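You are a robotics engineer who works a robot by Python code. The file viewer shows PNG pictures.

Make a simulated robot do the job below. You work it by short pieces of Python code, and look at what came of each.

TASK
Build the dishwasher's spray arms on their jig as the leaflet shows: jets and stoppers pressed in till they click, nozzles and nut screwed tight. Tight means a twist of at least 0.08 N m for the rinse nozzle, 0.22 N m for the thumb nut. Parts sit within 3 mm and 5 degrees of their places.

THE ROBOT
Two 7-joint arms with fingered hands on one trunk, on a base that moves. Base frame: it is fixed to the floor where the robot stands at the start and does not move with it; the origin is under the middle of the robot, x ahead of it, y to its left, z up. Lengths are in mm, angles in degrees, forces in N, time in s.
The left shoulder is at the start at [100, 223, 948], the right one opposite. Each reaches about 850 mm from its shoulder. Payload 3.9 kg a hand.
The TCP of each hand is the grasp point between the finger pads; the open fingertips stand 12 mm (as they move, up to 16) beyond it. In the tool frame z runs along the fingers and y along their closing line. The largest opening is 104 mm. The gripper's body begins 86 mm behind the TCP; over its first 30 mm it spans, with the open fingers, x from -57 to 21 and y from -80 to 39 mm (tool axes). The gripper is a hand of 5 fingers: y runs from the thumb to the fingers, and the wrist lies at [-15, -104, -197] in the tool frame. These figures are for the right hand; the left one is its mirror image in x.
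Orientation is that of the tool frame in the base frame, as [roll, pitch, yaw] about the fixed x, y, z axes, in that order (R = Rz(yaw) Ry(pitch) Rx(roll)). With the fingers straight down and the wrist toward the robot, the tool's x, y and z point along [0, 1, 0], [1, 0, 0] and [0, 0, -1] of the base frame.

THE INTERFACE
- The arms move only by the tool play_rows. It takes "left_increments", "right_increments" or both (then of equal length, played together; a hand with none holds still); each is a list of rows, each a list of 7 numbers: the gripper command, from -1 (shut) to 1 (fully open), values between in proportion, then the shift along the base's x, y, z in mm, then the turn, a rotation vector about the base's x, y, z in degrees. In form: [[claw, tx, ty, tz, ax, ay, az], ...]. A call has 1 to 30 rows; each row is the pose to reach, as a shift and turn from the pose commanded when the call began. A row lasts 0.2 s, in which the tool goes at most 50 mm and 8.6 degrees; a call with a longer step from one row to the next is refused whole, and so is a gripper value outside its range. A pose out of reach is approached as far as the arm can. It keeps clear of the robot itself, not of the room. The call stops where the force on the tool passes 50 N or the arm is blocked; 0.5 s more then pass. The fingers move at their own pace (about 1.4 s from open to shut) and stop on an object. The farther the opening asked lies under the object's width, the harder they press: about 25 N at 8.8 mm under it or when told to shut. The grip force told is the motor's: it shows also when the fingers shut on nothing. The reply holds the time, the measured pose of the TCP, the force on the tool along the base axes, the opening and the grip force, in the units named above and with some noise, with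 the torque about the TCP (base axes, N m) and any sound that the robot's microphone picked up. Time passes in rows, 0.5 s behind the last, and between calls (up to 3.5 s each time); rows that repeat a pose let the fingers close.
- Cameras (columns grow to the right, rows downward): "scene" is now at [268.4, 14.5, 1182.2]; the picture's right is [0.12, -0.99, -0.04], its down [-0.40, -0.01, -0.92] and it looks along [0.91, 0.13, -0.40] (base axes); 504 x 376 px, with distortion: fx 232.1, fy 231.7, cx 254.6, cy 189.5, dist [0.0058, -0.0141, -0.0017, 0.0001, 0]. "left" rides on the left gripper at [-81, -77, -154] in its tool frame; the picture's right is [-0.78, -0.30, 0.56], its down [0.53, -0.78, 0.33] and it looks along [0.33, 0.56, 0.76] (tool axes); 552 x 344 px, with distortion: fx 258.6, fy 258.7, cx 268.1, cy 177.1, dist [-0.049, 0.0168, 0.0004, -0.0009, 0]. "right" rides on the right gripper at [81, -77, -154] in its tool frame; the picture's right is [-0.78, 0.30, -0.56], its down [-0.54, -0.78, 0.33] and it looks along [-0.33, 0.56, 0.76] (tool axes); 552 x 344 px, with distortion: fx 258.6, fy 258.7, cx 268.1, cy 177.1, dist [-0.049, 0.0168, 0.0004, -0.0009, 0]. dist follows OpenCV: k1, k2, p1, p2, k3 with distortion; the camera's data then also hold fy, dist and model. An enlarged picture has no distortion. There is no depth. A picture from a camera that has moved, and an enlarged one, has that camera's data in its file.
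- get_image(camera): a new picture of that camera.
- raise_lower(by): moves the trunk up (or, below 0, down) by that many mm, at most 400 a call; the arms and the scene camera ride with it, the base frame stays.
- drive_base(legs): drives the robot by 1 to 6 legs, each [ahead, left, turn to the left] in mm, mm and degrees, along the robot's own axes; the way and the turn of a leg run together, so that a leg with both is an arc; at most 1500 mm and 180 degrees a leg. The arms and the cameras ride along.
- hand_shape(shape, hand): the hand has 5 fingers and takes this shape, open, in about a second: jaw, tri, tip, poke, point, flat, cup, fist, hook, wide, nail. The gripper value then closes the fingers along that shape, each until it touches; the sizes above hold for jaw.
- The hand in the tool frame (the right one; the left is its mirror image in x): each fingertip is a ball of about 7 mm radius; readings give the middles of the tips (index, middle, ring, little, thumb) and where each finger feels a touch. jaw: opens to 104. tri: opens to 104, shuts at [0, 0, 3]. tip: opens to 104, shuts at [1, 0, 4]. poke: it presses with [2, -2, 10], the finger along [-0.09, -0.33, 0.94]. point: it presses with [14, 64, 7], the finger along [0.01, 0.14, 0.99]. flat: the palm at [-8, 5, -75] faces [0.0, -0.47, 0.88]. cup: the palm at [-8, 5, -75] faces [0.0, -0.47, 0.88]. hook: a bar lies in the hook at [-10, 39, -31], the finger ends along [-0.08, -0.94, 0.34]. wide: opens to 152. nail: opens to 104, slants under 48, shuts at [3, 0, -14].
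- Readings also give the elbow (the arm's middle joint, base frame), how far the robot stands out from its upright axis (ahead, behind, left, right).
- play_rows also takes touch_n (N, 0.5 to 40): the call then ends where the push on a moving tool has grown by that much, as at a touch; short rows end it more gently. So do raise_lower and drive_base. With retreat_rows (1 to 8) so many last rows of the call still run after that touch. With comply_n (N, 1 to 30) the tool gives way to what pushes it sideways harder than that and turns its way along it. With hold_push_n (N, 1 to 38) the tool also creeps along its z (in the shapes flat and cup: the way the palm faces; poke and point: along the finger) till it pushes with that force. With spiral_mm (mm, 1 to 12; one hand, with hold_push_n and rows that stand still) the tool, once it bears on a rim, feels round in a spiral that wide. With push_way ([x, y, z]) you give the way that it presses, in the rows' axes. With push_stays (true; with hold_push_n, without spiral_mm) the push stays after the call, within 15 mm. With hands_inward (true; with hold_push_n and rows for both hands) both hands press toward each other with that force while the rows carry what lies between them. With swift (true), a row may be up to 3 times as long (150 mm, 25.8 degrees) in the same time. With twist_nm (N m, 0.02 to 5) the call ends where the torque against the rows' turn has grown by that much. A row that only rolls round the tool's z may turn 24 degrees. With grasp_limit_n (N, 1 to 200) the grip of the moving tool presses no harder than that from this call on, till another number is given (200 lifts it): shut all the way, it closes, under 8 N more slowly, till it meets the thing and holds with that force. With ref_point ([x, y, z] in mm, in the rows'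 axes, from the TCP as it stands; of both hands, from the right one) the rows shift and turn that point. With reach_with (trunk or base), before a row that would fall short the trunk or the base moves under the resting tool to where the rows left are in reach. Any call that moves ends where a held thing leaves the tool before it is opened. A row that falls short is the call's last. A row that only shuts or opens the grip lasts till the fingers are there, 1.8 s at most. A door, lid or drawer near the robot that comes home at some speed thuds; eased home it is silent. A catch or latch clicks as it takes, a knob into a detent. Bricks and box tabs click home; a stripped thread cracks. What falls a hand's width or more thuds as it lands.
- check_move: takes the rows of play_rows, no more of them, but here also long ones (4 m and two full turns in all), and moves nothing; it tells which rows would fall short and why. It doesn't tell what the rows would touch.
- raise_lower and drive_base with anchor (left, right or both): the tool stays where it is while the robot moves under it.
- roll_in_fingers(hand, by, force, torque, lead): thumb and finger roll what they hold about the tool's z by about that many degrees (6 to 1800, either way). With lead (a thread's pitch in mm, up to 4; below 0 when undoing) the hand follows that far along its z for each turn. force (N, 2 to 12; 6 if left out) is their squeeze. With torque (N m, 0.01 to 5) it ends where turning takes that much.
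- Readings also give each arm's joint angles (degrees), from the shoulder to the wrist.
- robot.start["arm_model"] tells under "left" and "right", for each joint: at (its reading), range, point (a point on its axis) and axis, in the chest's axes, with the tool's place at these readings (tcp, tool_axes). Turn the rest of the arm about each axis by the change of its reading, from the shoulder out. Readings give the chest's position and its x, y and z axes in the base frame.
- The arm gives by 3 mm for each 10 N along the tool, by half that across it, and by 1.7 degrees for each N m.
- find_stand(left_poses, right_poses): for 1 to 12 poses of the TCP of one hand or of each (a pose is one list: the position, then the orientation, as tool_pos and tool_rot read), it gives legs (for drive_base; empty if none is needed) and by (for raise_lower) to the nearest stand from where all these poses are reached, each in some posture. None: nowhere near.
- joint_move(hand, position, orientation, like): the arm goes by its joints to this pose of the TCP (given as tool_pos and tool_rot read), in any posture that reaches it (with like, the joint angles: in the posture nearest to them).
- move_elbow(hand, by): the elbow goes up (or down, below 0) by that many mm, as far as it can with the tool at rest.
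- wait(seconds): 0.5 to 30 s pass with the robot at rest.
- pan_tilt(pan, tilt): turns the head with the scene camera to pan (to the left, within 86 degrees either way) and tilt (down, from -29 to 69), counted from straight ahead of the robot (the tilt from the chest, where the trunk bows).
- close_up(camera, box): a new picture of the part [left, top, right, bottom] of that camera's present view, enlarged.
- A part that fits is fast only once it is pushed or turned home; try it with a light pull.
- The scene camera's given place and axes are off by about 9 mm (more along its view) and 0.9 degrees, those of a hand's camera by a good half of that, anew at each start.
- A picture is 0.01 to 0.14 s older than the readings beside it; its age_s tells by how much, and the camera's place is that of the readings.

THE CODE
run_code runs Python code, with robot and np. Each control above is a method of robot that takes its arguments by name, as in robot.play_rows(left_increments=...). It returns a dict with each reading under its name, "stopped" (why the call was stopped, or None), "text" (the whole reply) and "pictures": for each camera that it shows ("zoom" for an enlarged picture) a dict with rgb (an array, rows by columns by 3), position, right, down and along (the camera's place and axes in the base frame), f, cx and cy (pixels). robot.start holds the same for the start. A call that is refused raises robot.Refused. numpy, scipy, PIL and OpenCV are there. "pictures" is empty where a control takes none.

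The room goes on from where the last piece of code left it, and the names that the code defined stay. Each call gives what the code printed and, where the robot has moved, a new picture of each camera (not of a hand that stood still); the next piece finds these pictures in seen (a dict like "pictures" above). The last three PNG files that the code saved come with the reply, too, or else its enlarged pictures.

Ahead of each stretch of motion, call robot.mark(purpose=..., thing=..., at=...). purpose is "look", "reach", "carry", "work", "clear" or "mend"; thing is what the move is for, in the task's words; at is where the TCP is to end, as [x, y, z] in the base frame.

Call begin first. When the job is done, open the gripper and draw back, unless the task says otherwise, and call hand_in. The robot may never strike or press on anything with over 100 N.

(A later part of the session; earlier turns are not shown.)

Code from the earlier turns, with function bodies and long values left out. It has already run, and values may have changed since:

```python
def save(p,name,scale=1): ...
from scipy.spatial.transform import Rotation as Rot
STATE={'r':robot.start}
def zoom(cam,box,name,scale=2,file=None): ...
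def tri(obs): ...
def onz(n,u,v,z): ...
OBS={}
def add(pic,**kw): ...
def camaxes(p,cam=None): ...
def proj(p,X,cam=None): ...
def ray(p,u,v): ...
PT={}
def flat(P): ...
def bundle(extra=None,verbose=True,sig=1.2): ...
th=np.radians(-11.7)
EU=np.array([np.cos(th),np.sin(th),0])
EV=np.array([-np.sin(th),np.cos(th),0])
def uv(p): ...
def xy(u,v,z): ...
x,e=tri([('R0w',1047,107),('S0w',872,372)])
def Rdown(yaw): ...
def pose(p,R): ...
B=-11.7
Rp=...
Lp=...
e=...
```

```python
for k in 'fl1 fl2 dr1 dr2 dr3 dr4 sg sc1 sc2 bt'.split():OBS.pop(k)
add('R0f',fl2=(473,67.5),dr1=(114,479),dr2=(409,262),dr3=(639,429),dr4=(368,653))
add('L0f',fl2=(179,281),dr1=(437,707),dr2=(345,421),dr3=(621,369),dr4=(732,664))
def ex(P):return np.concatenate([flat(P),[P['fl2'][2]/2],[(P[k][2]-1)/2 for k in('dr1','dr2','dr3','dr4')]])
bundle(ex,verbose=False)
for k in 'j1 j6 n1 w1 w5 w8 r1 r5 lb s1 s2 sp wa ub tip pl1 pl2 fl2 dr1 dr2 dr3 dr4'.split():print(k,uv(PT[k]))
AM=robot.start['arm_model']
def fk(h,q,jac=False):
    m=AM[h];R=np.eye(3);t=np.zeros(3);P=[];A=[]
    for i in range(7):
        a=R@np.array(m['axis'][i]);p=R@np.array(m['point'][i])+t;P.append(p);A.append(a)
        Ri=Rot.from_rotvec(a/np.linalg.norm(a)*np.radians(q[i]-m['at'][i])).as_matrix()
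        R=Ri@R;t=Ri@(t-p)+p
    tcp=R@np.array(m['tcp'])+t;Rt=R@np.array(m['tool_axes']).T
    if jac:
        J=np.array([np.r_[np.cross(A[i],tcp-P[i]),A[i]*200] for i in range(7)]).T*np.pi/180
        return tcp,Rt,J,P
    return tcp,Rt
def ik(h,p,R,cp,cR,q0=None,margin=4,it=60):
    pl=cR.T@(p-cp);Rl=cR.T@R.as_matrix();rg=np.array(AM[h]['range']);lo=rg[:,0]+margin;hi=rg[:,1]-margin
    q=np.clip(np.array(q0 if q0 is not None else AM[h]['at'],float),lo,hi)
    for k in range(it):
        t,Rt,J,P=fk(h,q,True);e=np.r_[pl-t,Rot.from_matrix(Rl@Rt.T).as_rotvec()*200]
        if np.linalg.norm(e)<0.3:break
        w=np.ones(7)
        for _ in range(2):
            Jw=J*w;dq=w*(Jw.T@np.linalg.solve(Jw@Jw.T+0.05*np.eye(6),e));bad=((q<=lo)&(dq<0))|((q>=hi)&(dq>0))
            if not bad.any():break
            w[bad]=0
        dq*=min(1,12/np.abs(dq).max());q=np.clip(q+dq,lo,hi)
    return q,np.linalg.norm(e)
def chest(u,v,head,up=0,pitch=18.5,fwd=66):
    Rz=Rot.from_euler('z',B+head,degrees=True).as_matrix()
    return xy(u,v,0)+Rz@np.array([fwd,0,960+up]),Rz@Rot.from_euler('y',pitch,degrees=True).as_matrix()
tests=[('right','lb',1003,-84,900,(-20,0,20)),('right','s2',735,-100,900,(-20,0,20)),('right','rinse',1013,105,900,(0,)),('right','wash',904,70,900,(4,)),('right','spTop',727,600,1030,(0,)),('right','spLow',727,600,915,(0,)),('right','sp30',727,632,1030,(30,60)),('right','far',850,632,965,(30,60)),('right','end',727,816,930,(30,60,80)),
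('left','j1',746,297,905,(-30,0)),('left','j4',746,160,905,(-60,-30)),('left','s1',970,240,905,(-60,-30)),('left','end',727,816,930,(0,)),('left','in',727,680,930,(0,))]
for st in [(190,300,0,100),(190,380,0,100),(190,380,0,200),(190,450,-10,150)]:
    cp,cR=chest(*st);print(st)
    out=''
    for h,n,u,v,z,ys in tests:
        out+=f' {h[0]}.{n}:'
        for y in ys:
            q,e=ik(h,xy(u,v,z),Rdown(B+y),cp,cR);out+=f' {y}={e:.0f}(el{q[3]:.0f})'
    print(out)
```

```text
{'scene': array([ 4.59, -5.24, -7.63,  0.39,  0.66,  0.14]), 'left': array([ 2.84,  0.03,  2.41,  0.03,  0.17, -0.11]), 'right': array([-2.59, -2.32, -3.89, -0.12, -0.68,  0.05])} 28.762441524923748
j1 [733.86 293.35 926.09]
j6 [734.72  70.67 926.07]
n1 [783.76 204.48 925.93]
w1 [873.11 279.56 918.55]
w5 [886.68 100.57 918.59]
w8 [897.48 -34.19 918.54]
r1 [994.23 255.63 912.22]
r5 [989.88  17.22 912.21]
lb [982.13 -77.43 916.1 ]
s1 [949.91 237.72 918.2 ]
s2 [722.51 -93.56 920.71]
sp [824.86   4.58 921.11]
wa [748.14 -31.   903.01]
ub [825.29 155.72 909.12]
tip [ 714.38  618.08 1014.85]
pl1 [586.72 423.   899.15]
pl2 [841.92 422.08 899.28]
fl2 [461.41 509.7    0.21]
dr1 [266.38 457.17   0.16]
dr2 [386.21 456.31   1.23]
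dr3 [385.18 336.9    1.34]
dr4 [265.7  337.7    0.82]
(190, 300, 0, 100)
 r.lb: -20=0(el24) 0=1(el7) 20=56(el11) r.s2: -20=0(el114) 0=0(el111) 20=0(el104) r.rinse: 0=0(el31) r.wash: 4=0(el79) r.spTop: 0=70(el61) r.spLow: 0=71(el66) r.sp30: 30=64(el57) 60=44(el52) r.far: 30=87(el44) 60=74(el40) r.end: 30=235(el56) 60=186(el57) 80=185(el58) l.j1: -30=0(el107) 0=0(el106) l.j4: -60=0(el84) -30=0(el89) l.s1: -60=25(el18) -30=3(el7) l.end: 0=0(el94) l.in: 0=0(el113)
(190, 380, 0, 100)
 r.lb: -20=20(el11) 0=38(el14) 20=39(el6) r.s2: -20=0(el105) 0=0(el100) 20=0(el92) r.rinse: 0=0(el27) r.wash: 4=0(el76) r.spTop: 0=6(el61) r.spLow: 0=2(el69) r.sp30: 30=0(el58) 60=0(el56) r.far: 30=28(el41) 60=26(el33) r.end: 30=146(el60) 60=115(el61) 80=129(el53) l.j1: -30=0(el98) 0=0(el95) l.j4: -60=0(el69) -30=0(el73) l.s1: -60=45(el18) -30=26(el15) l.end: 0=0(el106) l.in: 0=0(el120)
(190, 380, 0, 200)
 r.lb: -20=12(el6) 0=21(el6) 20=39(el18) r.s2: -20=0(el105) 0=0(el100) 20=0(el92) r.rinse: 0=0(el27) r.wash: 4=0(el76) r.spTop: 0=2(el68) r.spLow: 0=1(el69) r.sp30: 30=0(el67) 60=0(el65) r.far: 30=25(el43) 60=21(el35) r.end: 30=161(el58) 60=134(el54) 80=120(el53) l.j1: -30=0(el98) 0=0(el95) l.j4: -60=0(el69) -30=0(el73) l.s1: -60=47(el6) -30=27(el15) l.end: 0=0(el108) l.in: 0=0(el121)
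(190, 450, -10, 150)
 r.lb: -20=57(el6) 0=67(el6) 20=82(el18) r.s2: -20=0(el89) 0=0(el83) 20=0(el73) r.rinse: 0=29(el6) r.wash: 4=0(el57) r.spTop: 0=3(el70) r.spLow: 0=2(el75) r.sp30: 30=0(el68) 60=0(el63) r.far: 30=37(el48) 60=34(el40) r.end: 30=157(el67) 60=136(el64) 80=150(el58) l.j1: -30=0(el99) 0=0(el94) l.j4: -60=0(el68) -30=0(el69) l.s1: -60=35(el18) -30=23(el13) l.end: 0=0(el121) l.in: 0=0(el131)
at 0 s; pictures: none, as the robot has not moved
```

```python
def line_edge(n,u,v,n2,a,b):
    o,d=ray(n,u,v);o2,d1=ray(n2,*a);_,d2=ray(n2,*b);nn=np.cross(d1,d2);return o+d*((o2-o)@nn)/(d@nn)
def edge_uz(obs):
    A=[];b=[]
    for n,u,v in obs:
        o,d=ray(n,u,v);o=uv(o);d=uv(d);nn=np.array([d[2],-d[0]]);nn/=np.linalg.norm(nn);A.append(nn);b.append(nn@o[[0,2]])
    return np.linalg.lstsq(np.array(A),np.array(b),rcond=None)[0]
print('top',edge_uz([('L0w',700,153),('R0w',520,447),('S0w',700,762)]))
print('mid',edge_uz([('L0w',700,347),('R0w',330,414),('S0w',330,866)]))
print('low corner',uv(tri([('R0w',584,680),('L0w',1350,270)])[0]))
for z in (100,150,200):print(z,uv(onz('L0w',632,458,z)))
for q in [(1290,618),(1150,664),(1070,745)]:print('base',onz('L0w',*q,60),onz('L0w',*q,220))
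crit=[('right',982,-77,910,(-40,-20,0)),('right',992,110,908,(0,)),('right',714,588,1035,(0,)),('right',714,588,925,(0,)),('right',714,618,1040,(90,)),('left',950,238,912,(-70,-50,-30))]
q0s={'right':None,'left':None}
for st in [(210,v,hd,150) for v in (330,360,390) for hd in (-15,0,15)]:
    cp,cR=chest(*st);out=str(st)
    for h,u,v,z,ys in crit:
        rs=[ik(h,xy(u,v,z),Rdown(B+y),cp,cR,margin=2,it=80) for y in ys];q,e=min(rs,key=lambda a:a[1]-a[0][3]*0.01)
        out+=f' | e{e:.0f} el{q[3]:.0f} sh{q[1]:.0f}'
    print(out)
```

```text
top [501.47 874.41]
mid [507.34 555.21]
low corner [ 504.48 -138.11  234.02]
100 [531.76 485.33 100.  ]
150 [521.55 474.87 150.  ]
200 [511.33 464.4  200.  ]
base [254.36 -67.54  60.  ] [262.66 -38.19 220.  ]
base [256.73  46.26  60.  ] [264.73  61.31 220.  ]
base [218.92 144.17  60.  ] [231.68 146.9  220.  ]
(210, 330, -15, 150) | e16 el4 sh-3 | e4 el7 sh-12 | e97 el76 sh-21 | e103 el78 sh-21 | e82 el61 sh-21 | e0 el68 sh24
(210, 330, 0, 150) | e0 el49 sh39 | e0 el56 sh28 | e24 el66 sh-21 | e26 el71 sh-21 | e2 el45 sh-21 | e0 el38 sh-6
(210, 330, 15, 150) | e0 el66 sh63 | e0 el76 sh56 | e0 el78 sh-7 | e0 el84 sh-8 | e0 el70 sh3 | e44 el33 sh-21
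(210, 360, -15, 150) | e17 el16 sh8 | e4 el7 sh-10 | e79 el73 sh-21 | e100 el77 sh-21 | e60 el59 sh-21 | e0 el63 sh19
(210, 360, 0, 150) | e0 el45 sh40 | e0 el55 sh30 | e0 el68 sh-21 | e0 el73 sh-21 | e0 el54 sh-16 | e0 el28 sh-13
(210, 360, 15, 150) | e0 el63 sh64 | e0 el74 sh58 | e0 el86 sh-2 | e0 el91 sh-3 | e0 el77 sh8 | e59 el36 sh-21
(210, 390, -15, 150) | e24 el16 sh11 | e6 el10 sh-5 | e55 el74 sh-21 | e60 el79 sh-21 | e38 el57 sh-21 | e0 el58 sh14
(210, 390, 0, 150) | e0 el37 sh36 | e0 el54 sh33 | e0 el76 sh-15 | e0 el81 sh-17 | e0 el62 sh-10 | e4 el17 sh-21
(210, 390, 15, 150) | e0 el58 sh65 | e0 el73 sh61 | e0 el93 sh4 | e0 el98 sh2 | e0 el83 sh14 | e75 el38 sh-21
at 0 s; pictures: none, as the robot has not moved
```

```python
s=robot.start
p0=np.array(s['right_tool_pos'])
for x,y,z in [(600,-330,910),(750,-330,910),(800,-330,910),(830,-330,910),(860,-330,910),(500,210,1035),(500,210,925),(350,-100,910)]:
    d=np.array([x,y,z])-p0
    r=robot.check_move(right_increments=[[1,*map(float,d),0,0,0]]);print((x,y,z),r['text'])
```

```text
(600, -330, 910) every row is in reach
right fingertips at the last pose, as now bent (base frame): [[656.0, -326.0, 908.0], [657.0, -343.0, 907.0], [657.0, -360.0, 911.0], [655.0, -375.0, 930.0], [539.0, -332.0, 910.0]]
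(750, -330, 910) every row is in reach
right fingertips at the last pose, as now bent (base frame): [[806.0, -326.0, 908.0], [807.0, -343.0, 907.0], [807.0, -360.0, 911.0], [805.0, -375.0, 930.0], [689.0, -332.0, 910.0]]
(800, -330, 910) every row is in reach
right fingertips at the last pose, as now bent (base frame): [[856.0, -326.0, 908.0], [857.0, -343.0, 907.0], [857.0, -360.0, 911.0], [855.0, -375.0, 930.0], [739.0, -332.0, 910.0]]
(830, -330, 910) right hand would fall short: row 1 (row 1: the arm is stretched; short by 43.0 mm and 0.0 degrees; no clear posture reaches the last pose from here; it does with the base 100.0 mm ahead and 0.0 to the left; it does with the tool turned by [0.0, -30.0, 0.0] degrees about the base axes; with reach_with the robot looks for a place from which the rows are in reach)
right fingertips at the last pose, as now bent (base frame): [[886.0, -326.0, 908.0], [887.0, -343.0, 907.0], [887.0, -360.0, 911.0], [885.0, -375.0, 930.0], [769.0, -332.0, 910.0]]
(860, -330, 910) right hand would fall short: row 1 (row 1: the arm is stretched; short by 93.0 mm and 0.0 degrees; no clear posture reaches the last pose from here; it does with the base 200.0 mm ahead and 0.0 to the left; with reach_with the robot looks for a place from which the rows are in reach)
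right fingertips at the last pose, as now bent (base frame): [[916.0, -326.0, 908.0], [917.0, -343.0, 907.0], [917.0, -360.0, 911.0], [915.0, -375.0, 930.0], [799.0, -332.0, 910.0]]
(500, 210, 1035) right hand would fall short: row 1 (row 1: the arm would meet the robot's body; short by 28.0 mm and 0.0 degrees; the last pose is in reach with the trunk moved by 100.0 mm; with reach_with the robot looks for a place from which the rows are in reach)
right fingertips at the last pose, as now bent (base frame): [[556.0, 214.0, 1033.0], [557.0, 197.0, 1032.0], [557.0, 180.0, 1036.0], [555.0, 165.0, 1055.0], [439.0, 208.0, 1035.0]]
(500, 210, 925) right hand would fall short: row 1 (row 1: the arm would meet the robot's body; short by 15.0 mm and 0.0 degrees; another posture of the arm reaches the last pose; with reach_with the robot looks for a place from which the rows are in reach)
right fingertips at the last pose, as now bent (base frame): [[556.0, 214.0, 923.0], [557.0, 197.0, 922.0], [557.0, 180.0, 926.0], [555.0, 165.0, 945.0], [439.0, 208.0, 925.0]]
(350, -100, 910) right hand would fall short: row 1 (row 1: the arm would meet the robot's body; short by 137.0 mm and 0.0 degrees; another posture of the arm reaches the last pose; with reach_with the robot looks for a place from which the rows are in reach)
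right fingertips at the last pose, as now bent (base frame): [[406.0, -96.0, 908.0], [407.0, -113.0, 907.0], [407.0, -130.0, 911.0], [405.0, -145.0, 930.0], [289.0, -102.0, 910.0]]
at 0 s; pictures: scene
```

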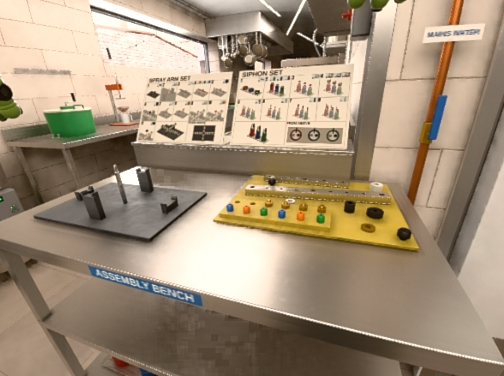

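```python
def upd(r):
    STATE['r']={**STATE['r'],**{k:v for k,v in r.items() if k!='pictures'}};return r
robot.mark(purpose='reach',thing='lower bush on the parts tray',at=[433.7,-54.9,1248.8])
r=upd(robot.raise_lower(by=150,anchor='both'));print(r['text'])
```

```text
time: 3.0
left_tool_pos: [396.4, 247.4, 1179.8]
left_tool_rot: [-179.9, 0.2, 90.0]
left_wrist_force: [-0.7, 0.1, -0.5]
left_ft_torque: [0.0, 0.01, 0.03]
left_finger_gap: 103.7
left_gripper_force: 0.1
left_shape: jaw
left_fingertips: [[-5.9, 57.8, 3.4], [11.3, 58.9, 3.7], [27.1, 59.9, -1.0], [43.3, 57.0, -19.1], [0.2, -59.3, 2.6]]
left_joint angles: [143.0, 60.9, -93.6, 116.4, 97.7, -93.1, 55.6]
left_elbow: [154.9, 497.9, 1251.5]
right_tool_pos: [433.0, -54.7, 1248.5]
right_tool_rot: [-179.8, 0.1, 90.0]
right_wrist_force: [-0.3, -0.4, -0.5]
right_ft_torque: [0.0, 0.0, -0.03]
right_finger_gap: 103.6
right_gripper_force: 0.1
right_shape: jaw
right_fingertips: [[5.6, 58.3, 3.2], [-11.1, 58.4, 4.4], [-27.7, 59.6, 0.2], [-42.7, 56.7, -18.9], [0.4, -59.3, 2.3]]
right_joint angles: [140.7, 24.9, -86.8, 92.5, 98.4, -96.6, 68.3]
right_elbow: [247.8, -343.6, 1340.8]
trunk travel left (down, up): [-240.0, 152.0]
robot x, y, heading: [-2.8, -0.9, -0.2]
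stands out: [509.0, 399.0, 568.0, 406.0]
chest position: [-4.1, 0.5, 1122.6]
chest axes: [[0.9963, -0.0001, -0.0861], [0.0, 1.0, -0.001], [0.0861, 0.001, 0.9963]]
head pan, tilt: [7.3, 5.2]
at 3 s; pictures: scene
```

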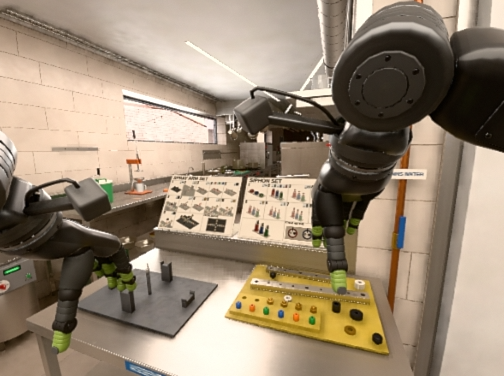

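```python
def cur(h):
    s=STATE['r'];return np.array(s[h+'_tool_pos'],float),Rot.from_euler('xyz',s[h+'_tool_rot'],degrees=True)
def Rt(yaw,tilt=0,h='right'):
    return Rdown(B+yaw)*Rot.from_euler('y',tilt if h=='right' else -tilt,degrees=True)
print(Rt(0,25).as_matrix())
def emu(st,h,u,v,z,R):
    su,sv,hd=st;Rz=Rot.from_euler('z',B+hd,degrees=True);rx,ry,rh=STATE['r']['robot x, y, heading'];Rn=Rot.from_euler('z',rh,degrees=True)
    p=Rn.apply(Rz.inv().apply(xy(u,v,z)-xy(su,sv,0)))+[rx,ry,0];R=Rn*Rz.inv()*R
    p0,R0=cur(h);row=[1,*map(float,p-p0),*map(float,(R*R0.inv()).as_rotvec(degrees=True))]
    t=robot.check_move(**{h+'_increments':[row]})['text'].split('\n')[0]
    return 'ok' if t.startswith('every') else t[t.find('(row 1:')+8:].replace('with reach_with the robot looks for a place from which the rows are in reach','').replace('no clear posture reaches the last pose from here','NO')[:190]
C=[('right','lb',982,-77,910,Rt(-20)),('right','lbT',982,-77,910,Rt(-55,25)),('right','rinse',992,136,908,Rt(0)),('right','wash',889,70,910,Rt(4)),('right','spTop',714,588,1035,Rt(0)),('right','spLow',714,588,925,Rt(0)),('right','sp90',714,618,1040,Rt(90)),('right','lbLow',714,618,910,Rt(10,25)),('left','s1',950,238,912,Rt(-45)),('left','n4',784,70,918,Rt(-60))]
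for st in [(210,360,0),(210,330,10)]:
    print(st)
    for h,n,u,v,z,R in C:print('  ',n,emu(st,h,u,v,z,R))
```

```text
[[ 0.18  0.98  0.09]
 [ 0.89 -0.2   0.41]
 [ 0.42  0.   -0.91]]
(210, 360, 0)
   lb the arm is stretched; short by 40.0 mm and 1.0 degrees; the last pose is in reach with the trunk moved by -100.0 mm; )
   lbT ok
   rinse the arm is stretched; short by 10.0 mm and 0.0 degrees; the last pose is in reach with the trunk moved by -50.0 mm; )
   wash ok
   spTop the arm would meet the other arm; short by 23.0 mm and 0.0 degrees; the last pose is in reach with the trunk moved by 50.0 mm; )
   spLow ok
   sp90 ok
   lbLow ok
   s1 the arm is stretched; short by 69.0 mm and 6.0 degrees; NO; it does with the base 71.0 mm ahead and -71.0 to the left and the trunk moved by -150.0; )
   n4 joint 2 at its end (1 is at the shoulder); short by 38.0 mm and 4.0 degrees; NO; it does with the base 100.0 mm ahead and 0.0 to the left; it does with the tool turned by [-8.0, -29.0, 0.0] 
(210, 330, 10)
   lb ok
   lbT ok
   rinse ok
   wash ok
   spTop ok
   spLow ok
   sp90 ok
   lbLow ok
   s1 joint 2 at its end (1 is at the shoulder); short by 99.0 mm and 8.0 degrees; NO; it does with the base 200.0 mm ahead and 0.0 to the left; )
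   n4 the arm would meet the other arm; short by 297.0 mm and 31.0 degrees; NO; it does with the base 71.0 mm ahead and -71.0 to the left; )
at 3 s; pictures: scene
```

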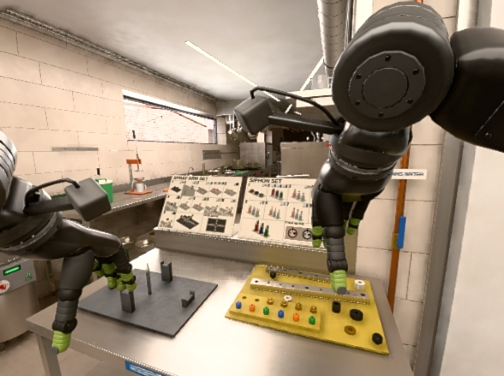

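```python
C=[('right','lb',982,-77,910,Rt(-30)),('right','lbT',982,-77,910,Rt(-55,25)),('right','rinse',992,136,908,Rt(0)),('right','wash',889,70,910,Rt(4)),('right','spTop',714,588,1035,Rt(0)),('right','spLow',714,588,925,Rt(0)),('right','sp90',714,618,1040,Rt(90)),('right','lbLow',714,618,910,Rt(10,25)),('right','j1',734,293,918,Rt(0)),('right','near',595,618,985,Rt(40)),('right','far',834,618,985,Rt(40)),('right','lend',714,797,950,Rt(45)),('right','s2',722,-94,912,Rt(-30))]
for st in [(205,440,20),(205,440,30),(205,480,30),(205,450,40),(205,500,40)]:
    print(st)
    for h,n,u,v,z,R in C:
        t=emu(st,h,u,v,z,R)
        if t!='ok':print('  ',n,t[:130])
```

```text
(205, 440, 20)
   lb the arm is stretched; short by 5.0 mm and 0.0 degrees; the last pose is in reach with the trunk moved by -50.0 mm; )
(205, 440, 30)
(205, 480, 30)
   lb the arm is stretched; short by 8.0 mm and 1.0 degrees; the last pose is in reach with the trunk moved by -50.0 mm; )
(205, 450, 40)
   s2 joint 1, 4, 6 at its end (1 is at the shoulder); short by 495.0 mm and 40.0 degrees; another posture of the arm reaches the last p
(205, 500, 40)
   lb the arm is stretched; short by 19.0 mm and 1.0 degrees; NO; it does with the base 0.0 mm ahead and -100.0 to the left; it does wit
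   s2 joint 1, 6 at its end (1 is at the shoulder); short by 546.0 mm and 42.0 degrees; another posture of the arm reaches the last pose
at 3 s; pictures: scene
```

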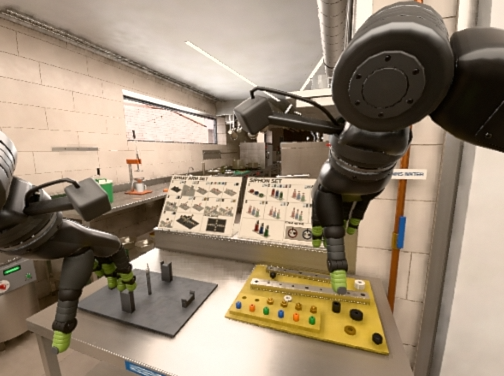

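```python
robot.mark(purpose='look',thing='the floor beside the bench, before driving',at=[433,-54.7,1248.5])
r=upd(robot.pan_tilt(pan=70,tilt=40))
zoom('scene',[0,0,504,376],'S1w',2)
for q in [(0,600),(100,640)]:print(uv(onz('S0w',*q,0)))
```

```text
[1107.47 2869.83    0.  ]
[1062.96 2231.95    0.  ]
at 5 s; pictures: scene, S1w.png
```

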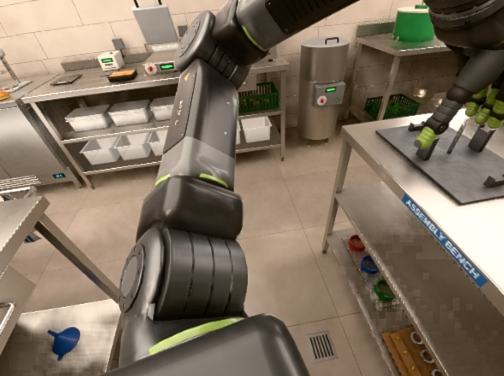

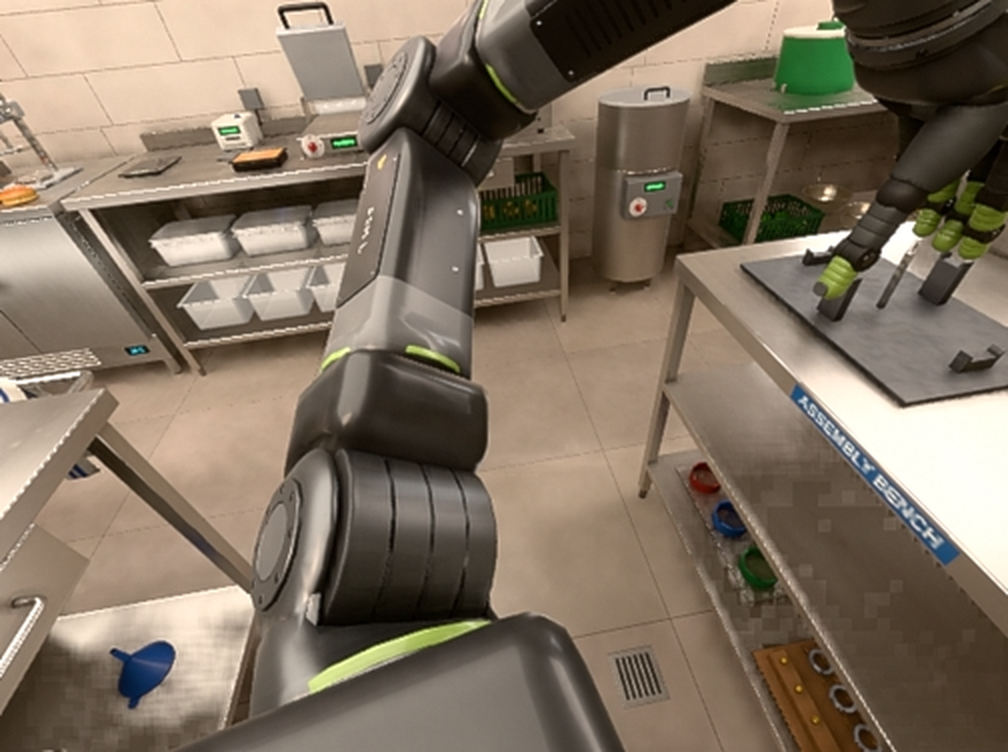

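```python
for z in (850,900):
    print(z,[uv(onz('S1w',*q,z)) for q in [(108,390),(0,503),(0,405)]])
for z in (150,200,250):
    print(z,[uv(onz('S1w',*q,z)) for q in [(253,590),(228,720),(60,618)]])
print(uv(onz('S1w',643,497,0)),uv(onz('S1w',680,257,890)),uv(onz('S1w',612,650,0)))
```

```text
850 [array([-612.66,  792.22,  850.  ]), array([-641.6 ,  561.12,  850.  ]), array([-798.79,  797.09,  850.  ])]
900 [array([-544.77,  721.34,  900.  ]), array([-570.75,  513.86,  900.  ]), array([-711.87,  725.71,  900.  ])]
150 [array([-657.65,  740.65,  150.  ]), array([-631.61,  444.19,  150.  ]), array([-1175.  ,   763.97,   150.  ])]
200 [array([-627.84,  713.66,  200.  ]), array([-602.9 ,  429.67,  200.  ]), array([-1123.43,   736.01,   200.  ])]
250 [array([-598.02,  686.68,  250.  ]), array([-574.18,  415.16,  250.  ]), array([-1071.86,   708.04,   250.  ])]
[535.87 892.85   0.  ] [503.75 896.28 890.  ] [281.99 466.38   0.  ]
at 5 s; pictures: none, as the robot has not moved
```

```python
rx,ry,rh=STATE['r']['robot x, y, heading']
d=Rot.from_euler('z',-rh,degrees=True).apply(xy(198,435,0)-[rx,ry,0]);print(d)
at=Rot.from_euler('z',16.3,degrees=True).apply([436,-53,1248.5])+xy(198,435,0)
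robot.mark(purpose='reach',thing='lower bush on the parts tray',at=[float(a) for a in at])
r=upd(robot.pan_tilt(pan=-30,tilt=38))
r=upd(robot.drive_base(legs=[[float(d[0]),float(d[1]),0],[0,0,16.3-rh]]));print(r['text'])
print(uv([*r['robot x, y, heading'][:2],0]))
```

```text
[283.55 387.7    0.  ]
time: 10.8
left_tool_pos: [589.5, 739.5, 1180.7]
left_tool_rot: [-179.8, 0.1, 106.9]
left_wrist_force: [0.5, 0.9, 0.9]
left_ft_torque: [0.0, 0.0, 0.0]
left_finger_gap: 103.7
left_gripper_force: 0.1
left_shape: jaw
left_fingertips: [[-5.9, 57.8, 3.4], [11.3, 58.9, 3.7], [27.1, 59.9, -1.0], [43.3, 57.0, -19.1], [0.2, -59.3, 2.6]]
left_joint angles: [143.1, 60.8, -93.6, 116.3, 97.7, -93.1, 55.6]
left_elbow: [283.1, 909.5, 1250.8]
right_tool_pos: [711.2, 459.5, 1250.6]
right_tool_rot: [-179.8, 0.1, 106.9]
right_wrist_force: [-0.6, 0.6, -0.7]
right_ft_torque: [0.0, 0.02, -0.02]
right_finger_gap: 103.6
right_gripper_force: 0.0
right_shape: jaw
right_fingertips: [[5.6, 58.3, 3.2], [-11.1, 58.4, 4.4], [-27.7, 59.6, 0.2], [-42.7, 56.7, -18.9], [0.4, -59.3, 2.3]]
right_joint angles: [140.7, 24.9, -86.8, 92.4, 98.4, -96.6, 68.2]
right_elbow: [615.4, 128.8, 1342.1]
trunk travel left (down, up): [-238.0, 153.0]
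robot x, y, heading: [280.5, 389.5, 17.0]
stands out: [509.0, 399.0, 568.0, 406.0]
chest position: [276.3, 387.4, 1122.5]
chest axes: [[0.9531, 0.2901, -0.0861], [-0.2913, 0.9566, -0.0007], [0.0822, 0.0258, 0.9963]]
head pan, tilt: [-29.9, 38.0]
[195.69 438.29   0.  ]
at 11 s; pictures: scene, right, left
```

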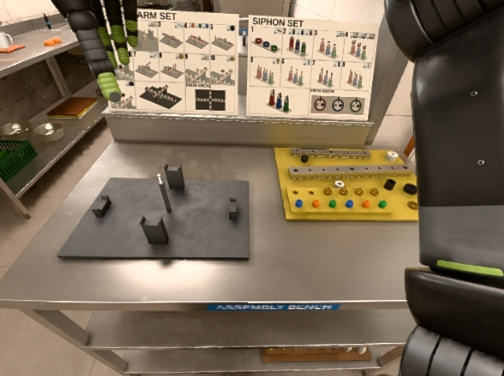

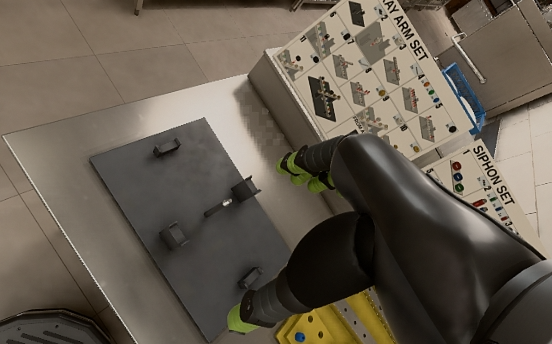

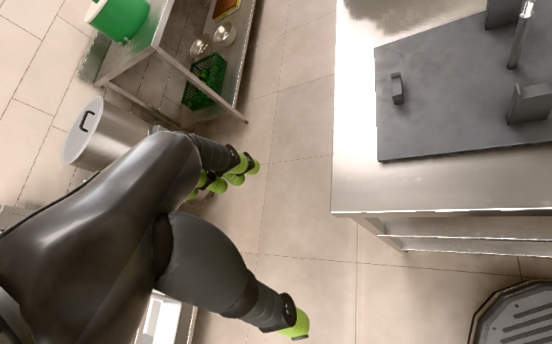

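```python
zoom('right',[135,125,280,260],'R1a',2.5)
zoom('right',[190,245,380,344],'R1b',2.5)
zoom('left',[365,0,552,165],'L1a',2.5)
```

```text
at 11 s; pictures: R1a.png, R1b.png, L1a.png
```

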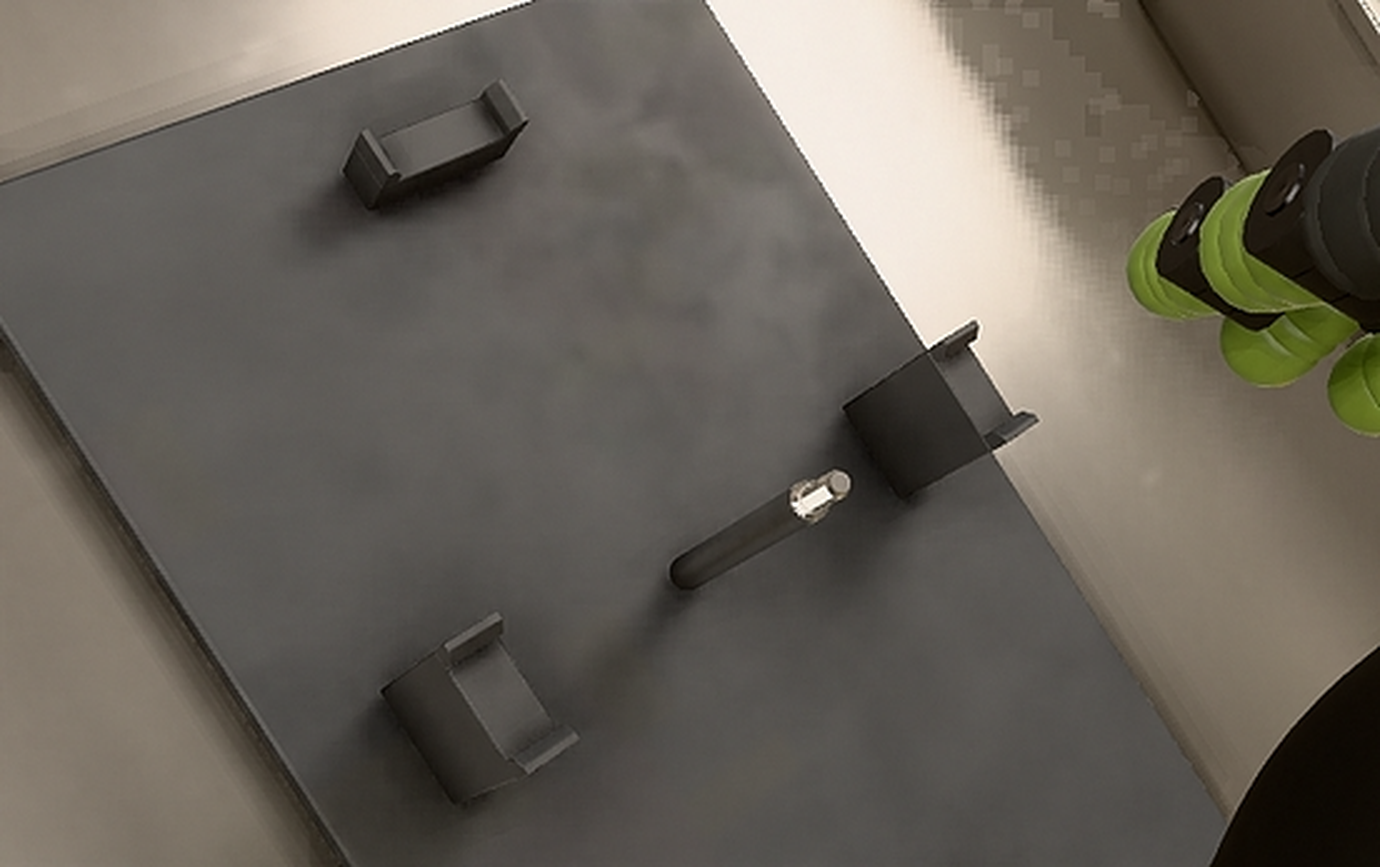

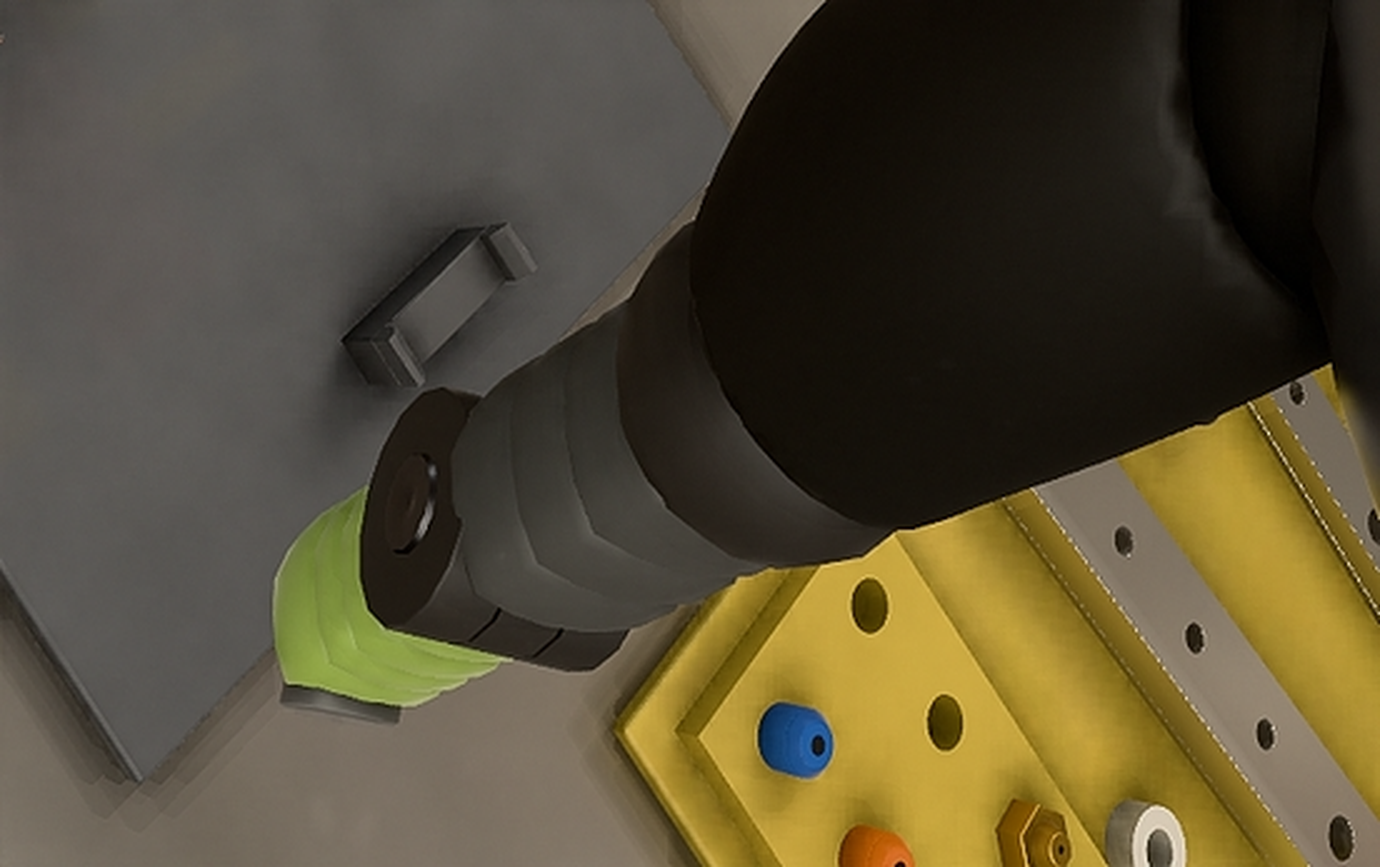

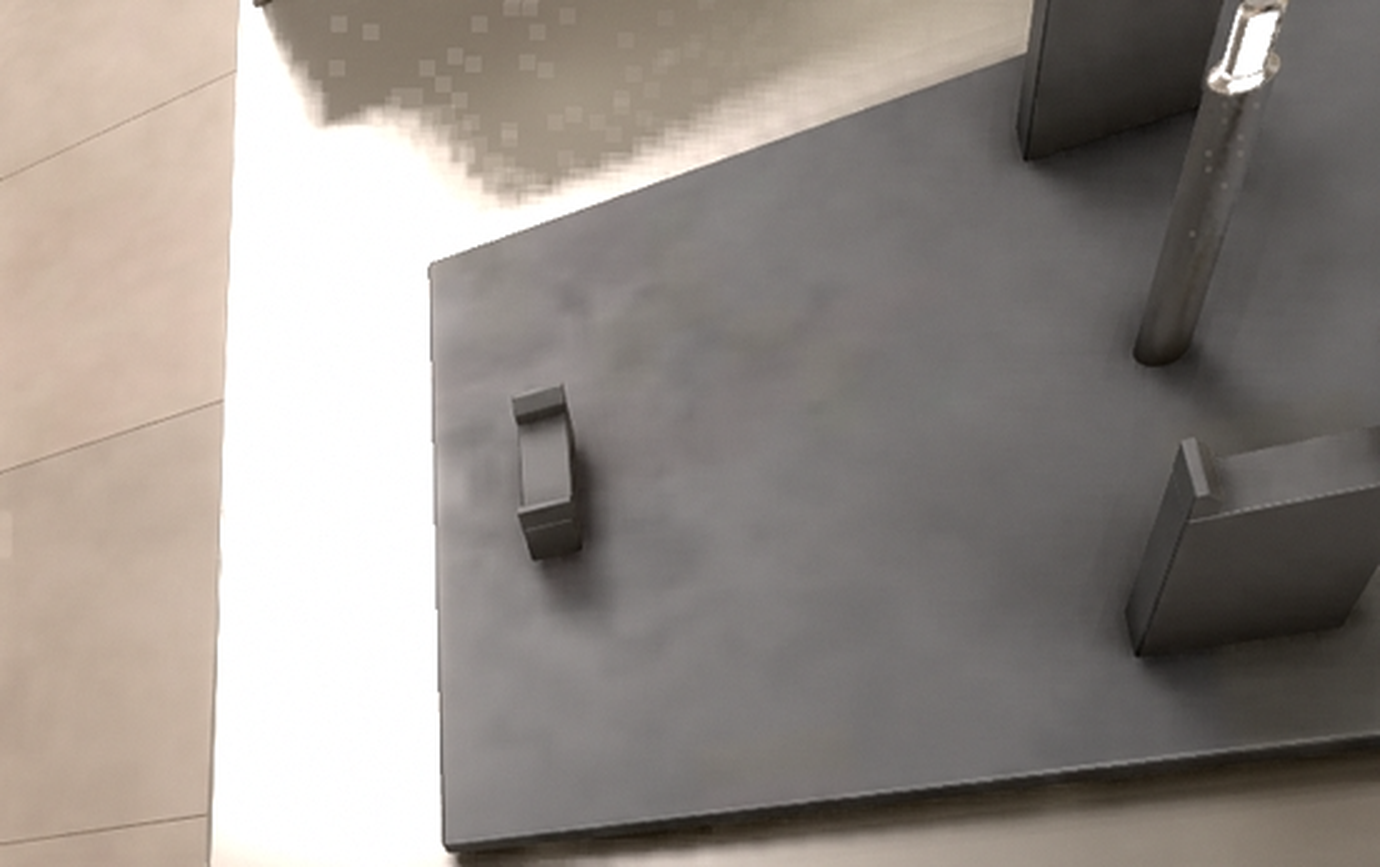

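```python
zoom('scene',[50,150,190,262],'S1a',2.5)
zoom('scene',[135,155,255,262],'S1b',2.5)
zoom('scene',[280,140,420,225],'S1c',2.5)
```

```text
at 11 s; pictures: S1a.png, S1b.png, S1c.png
```

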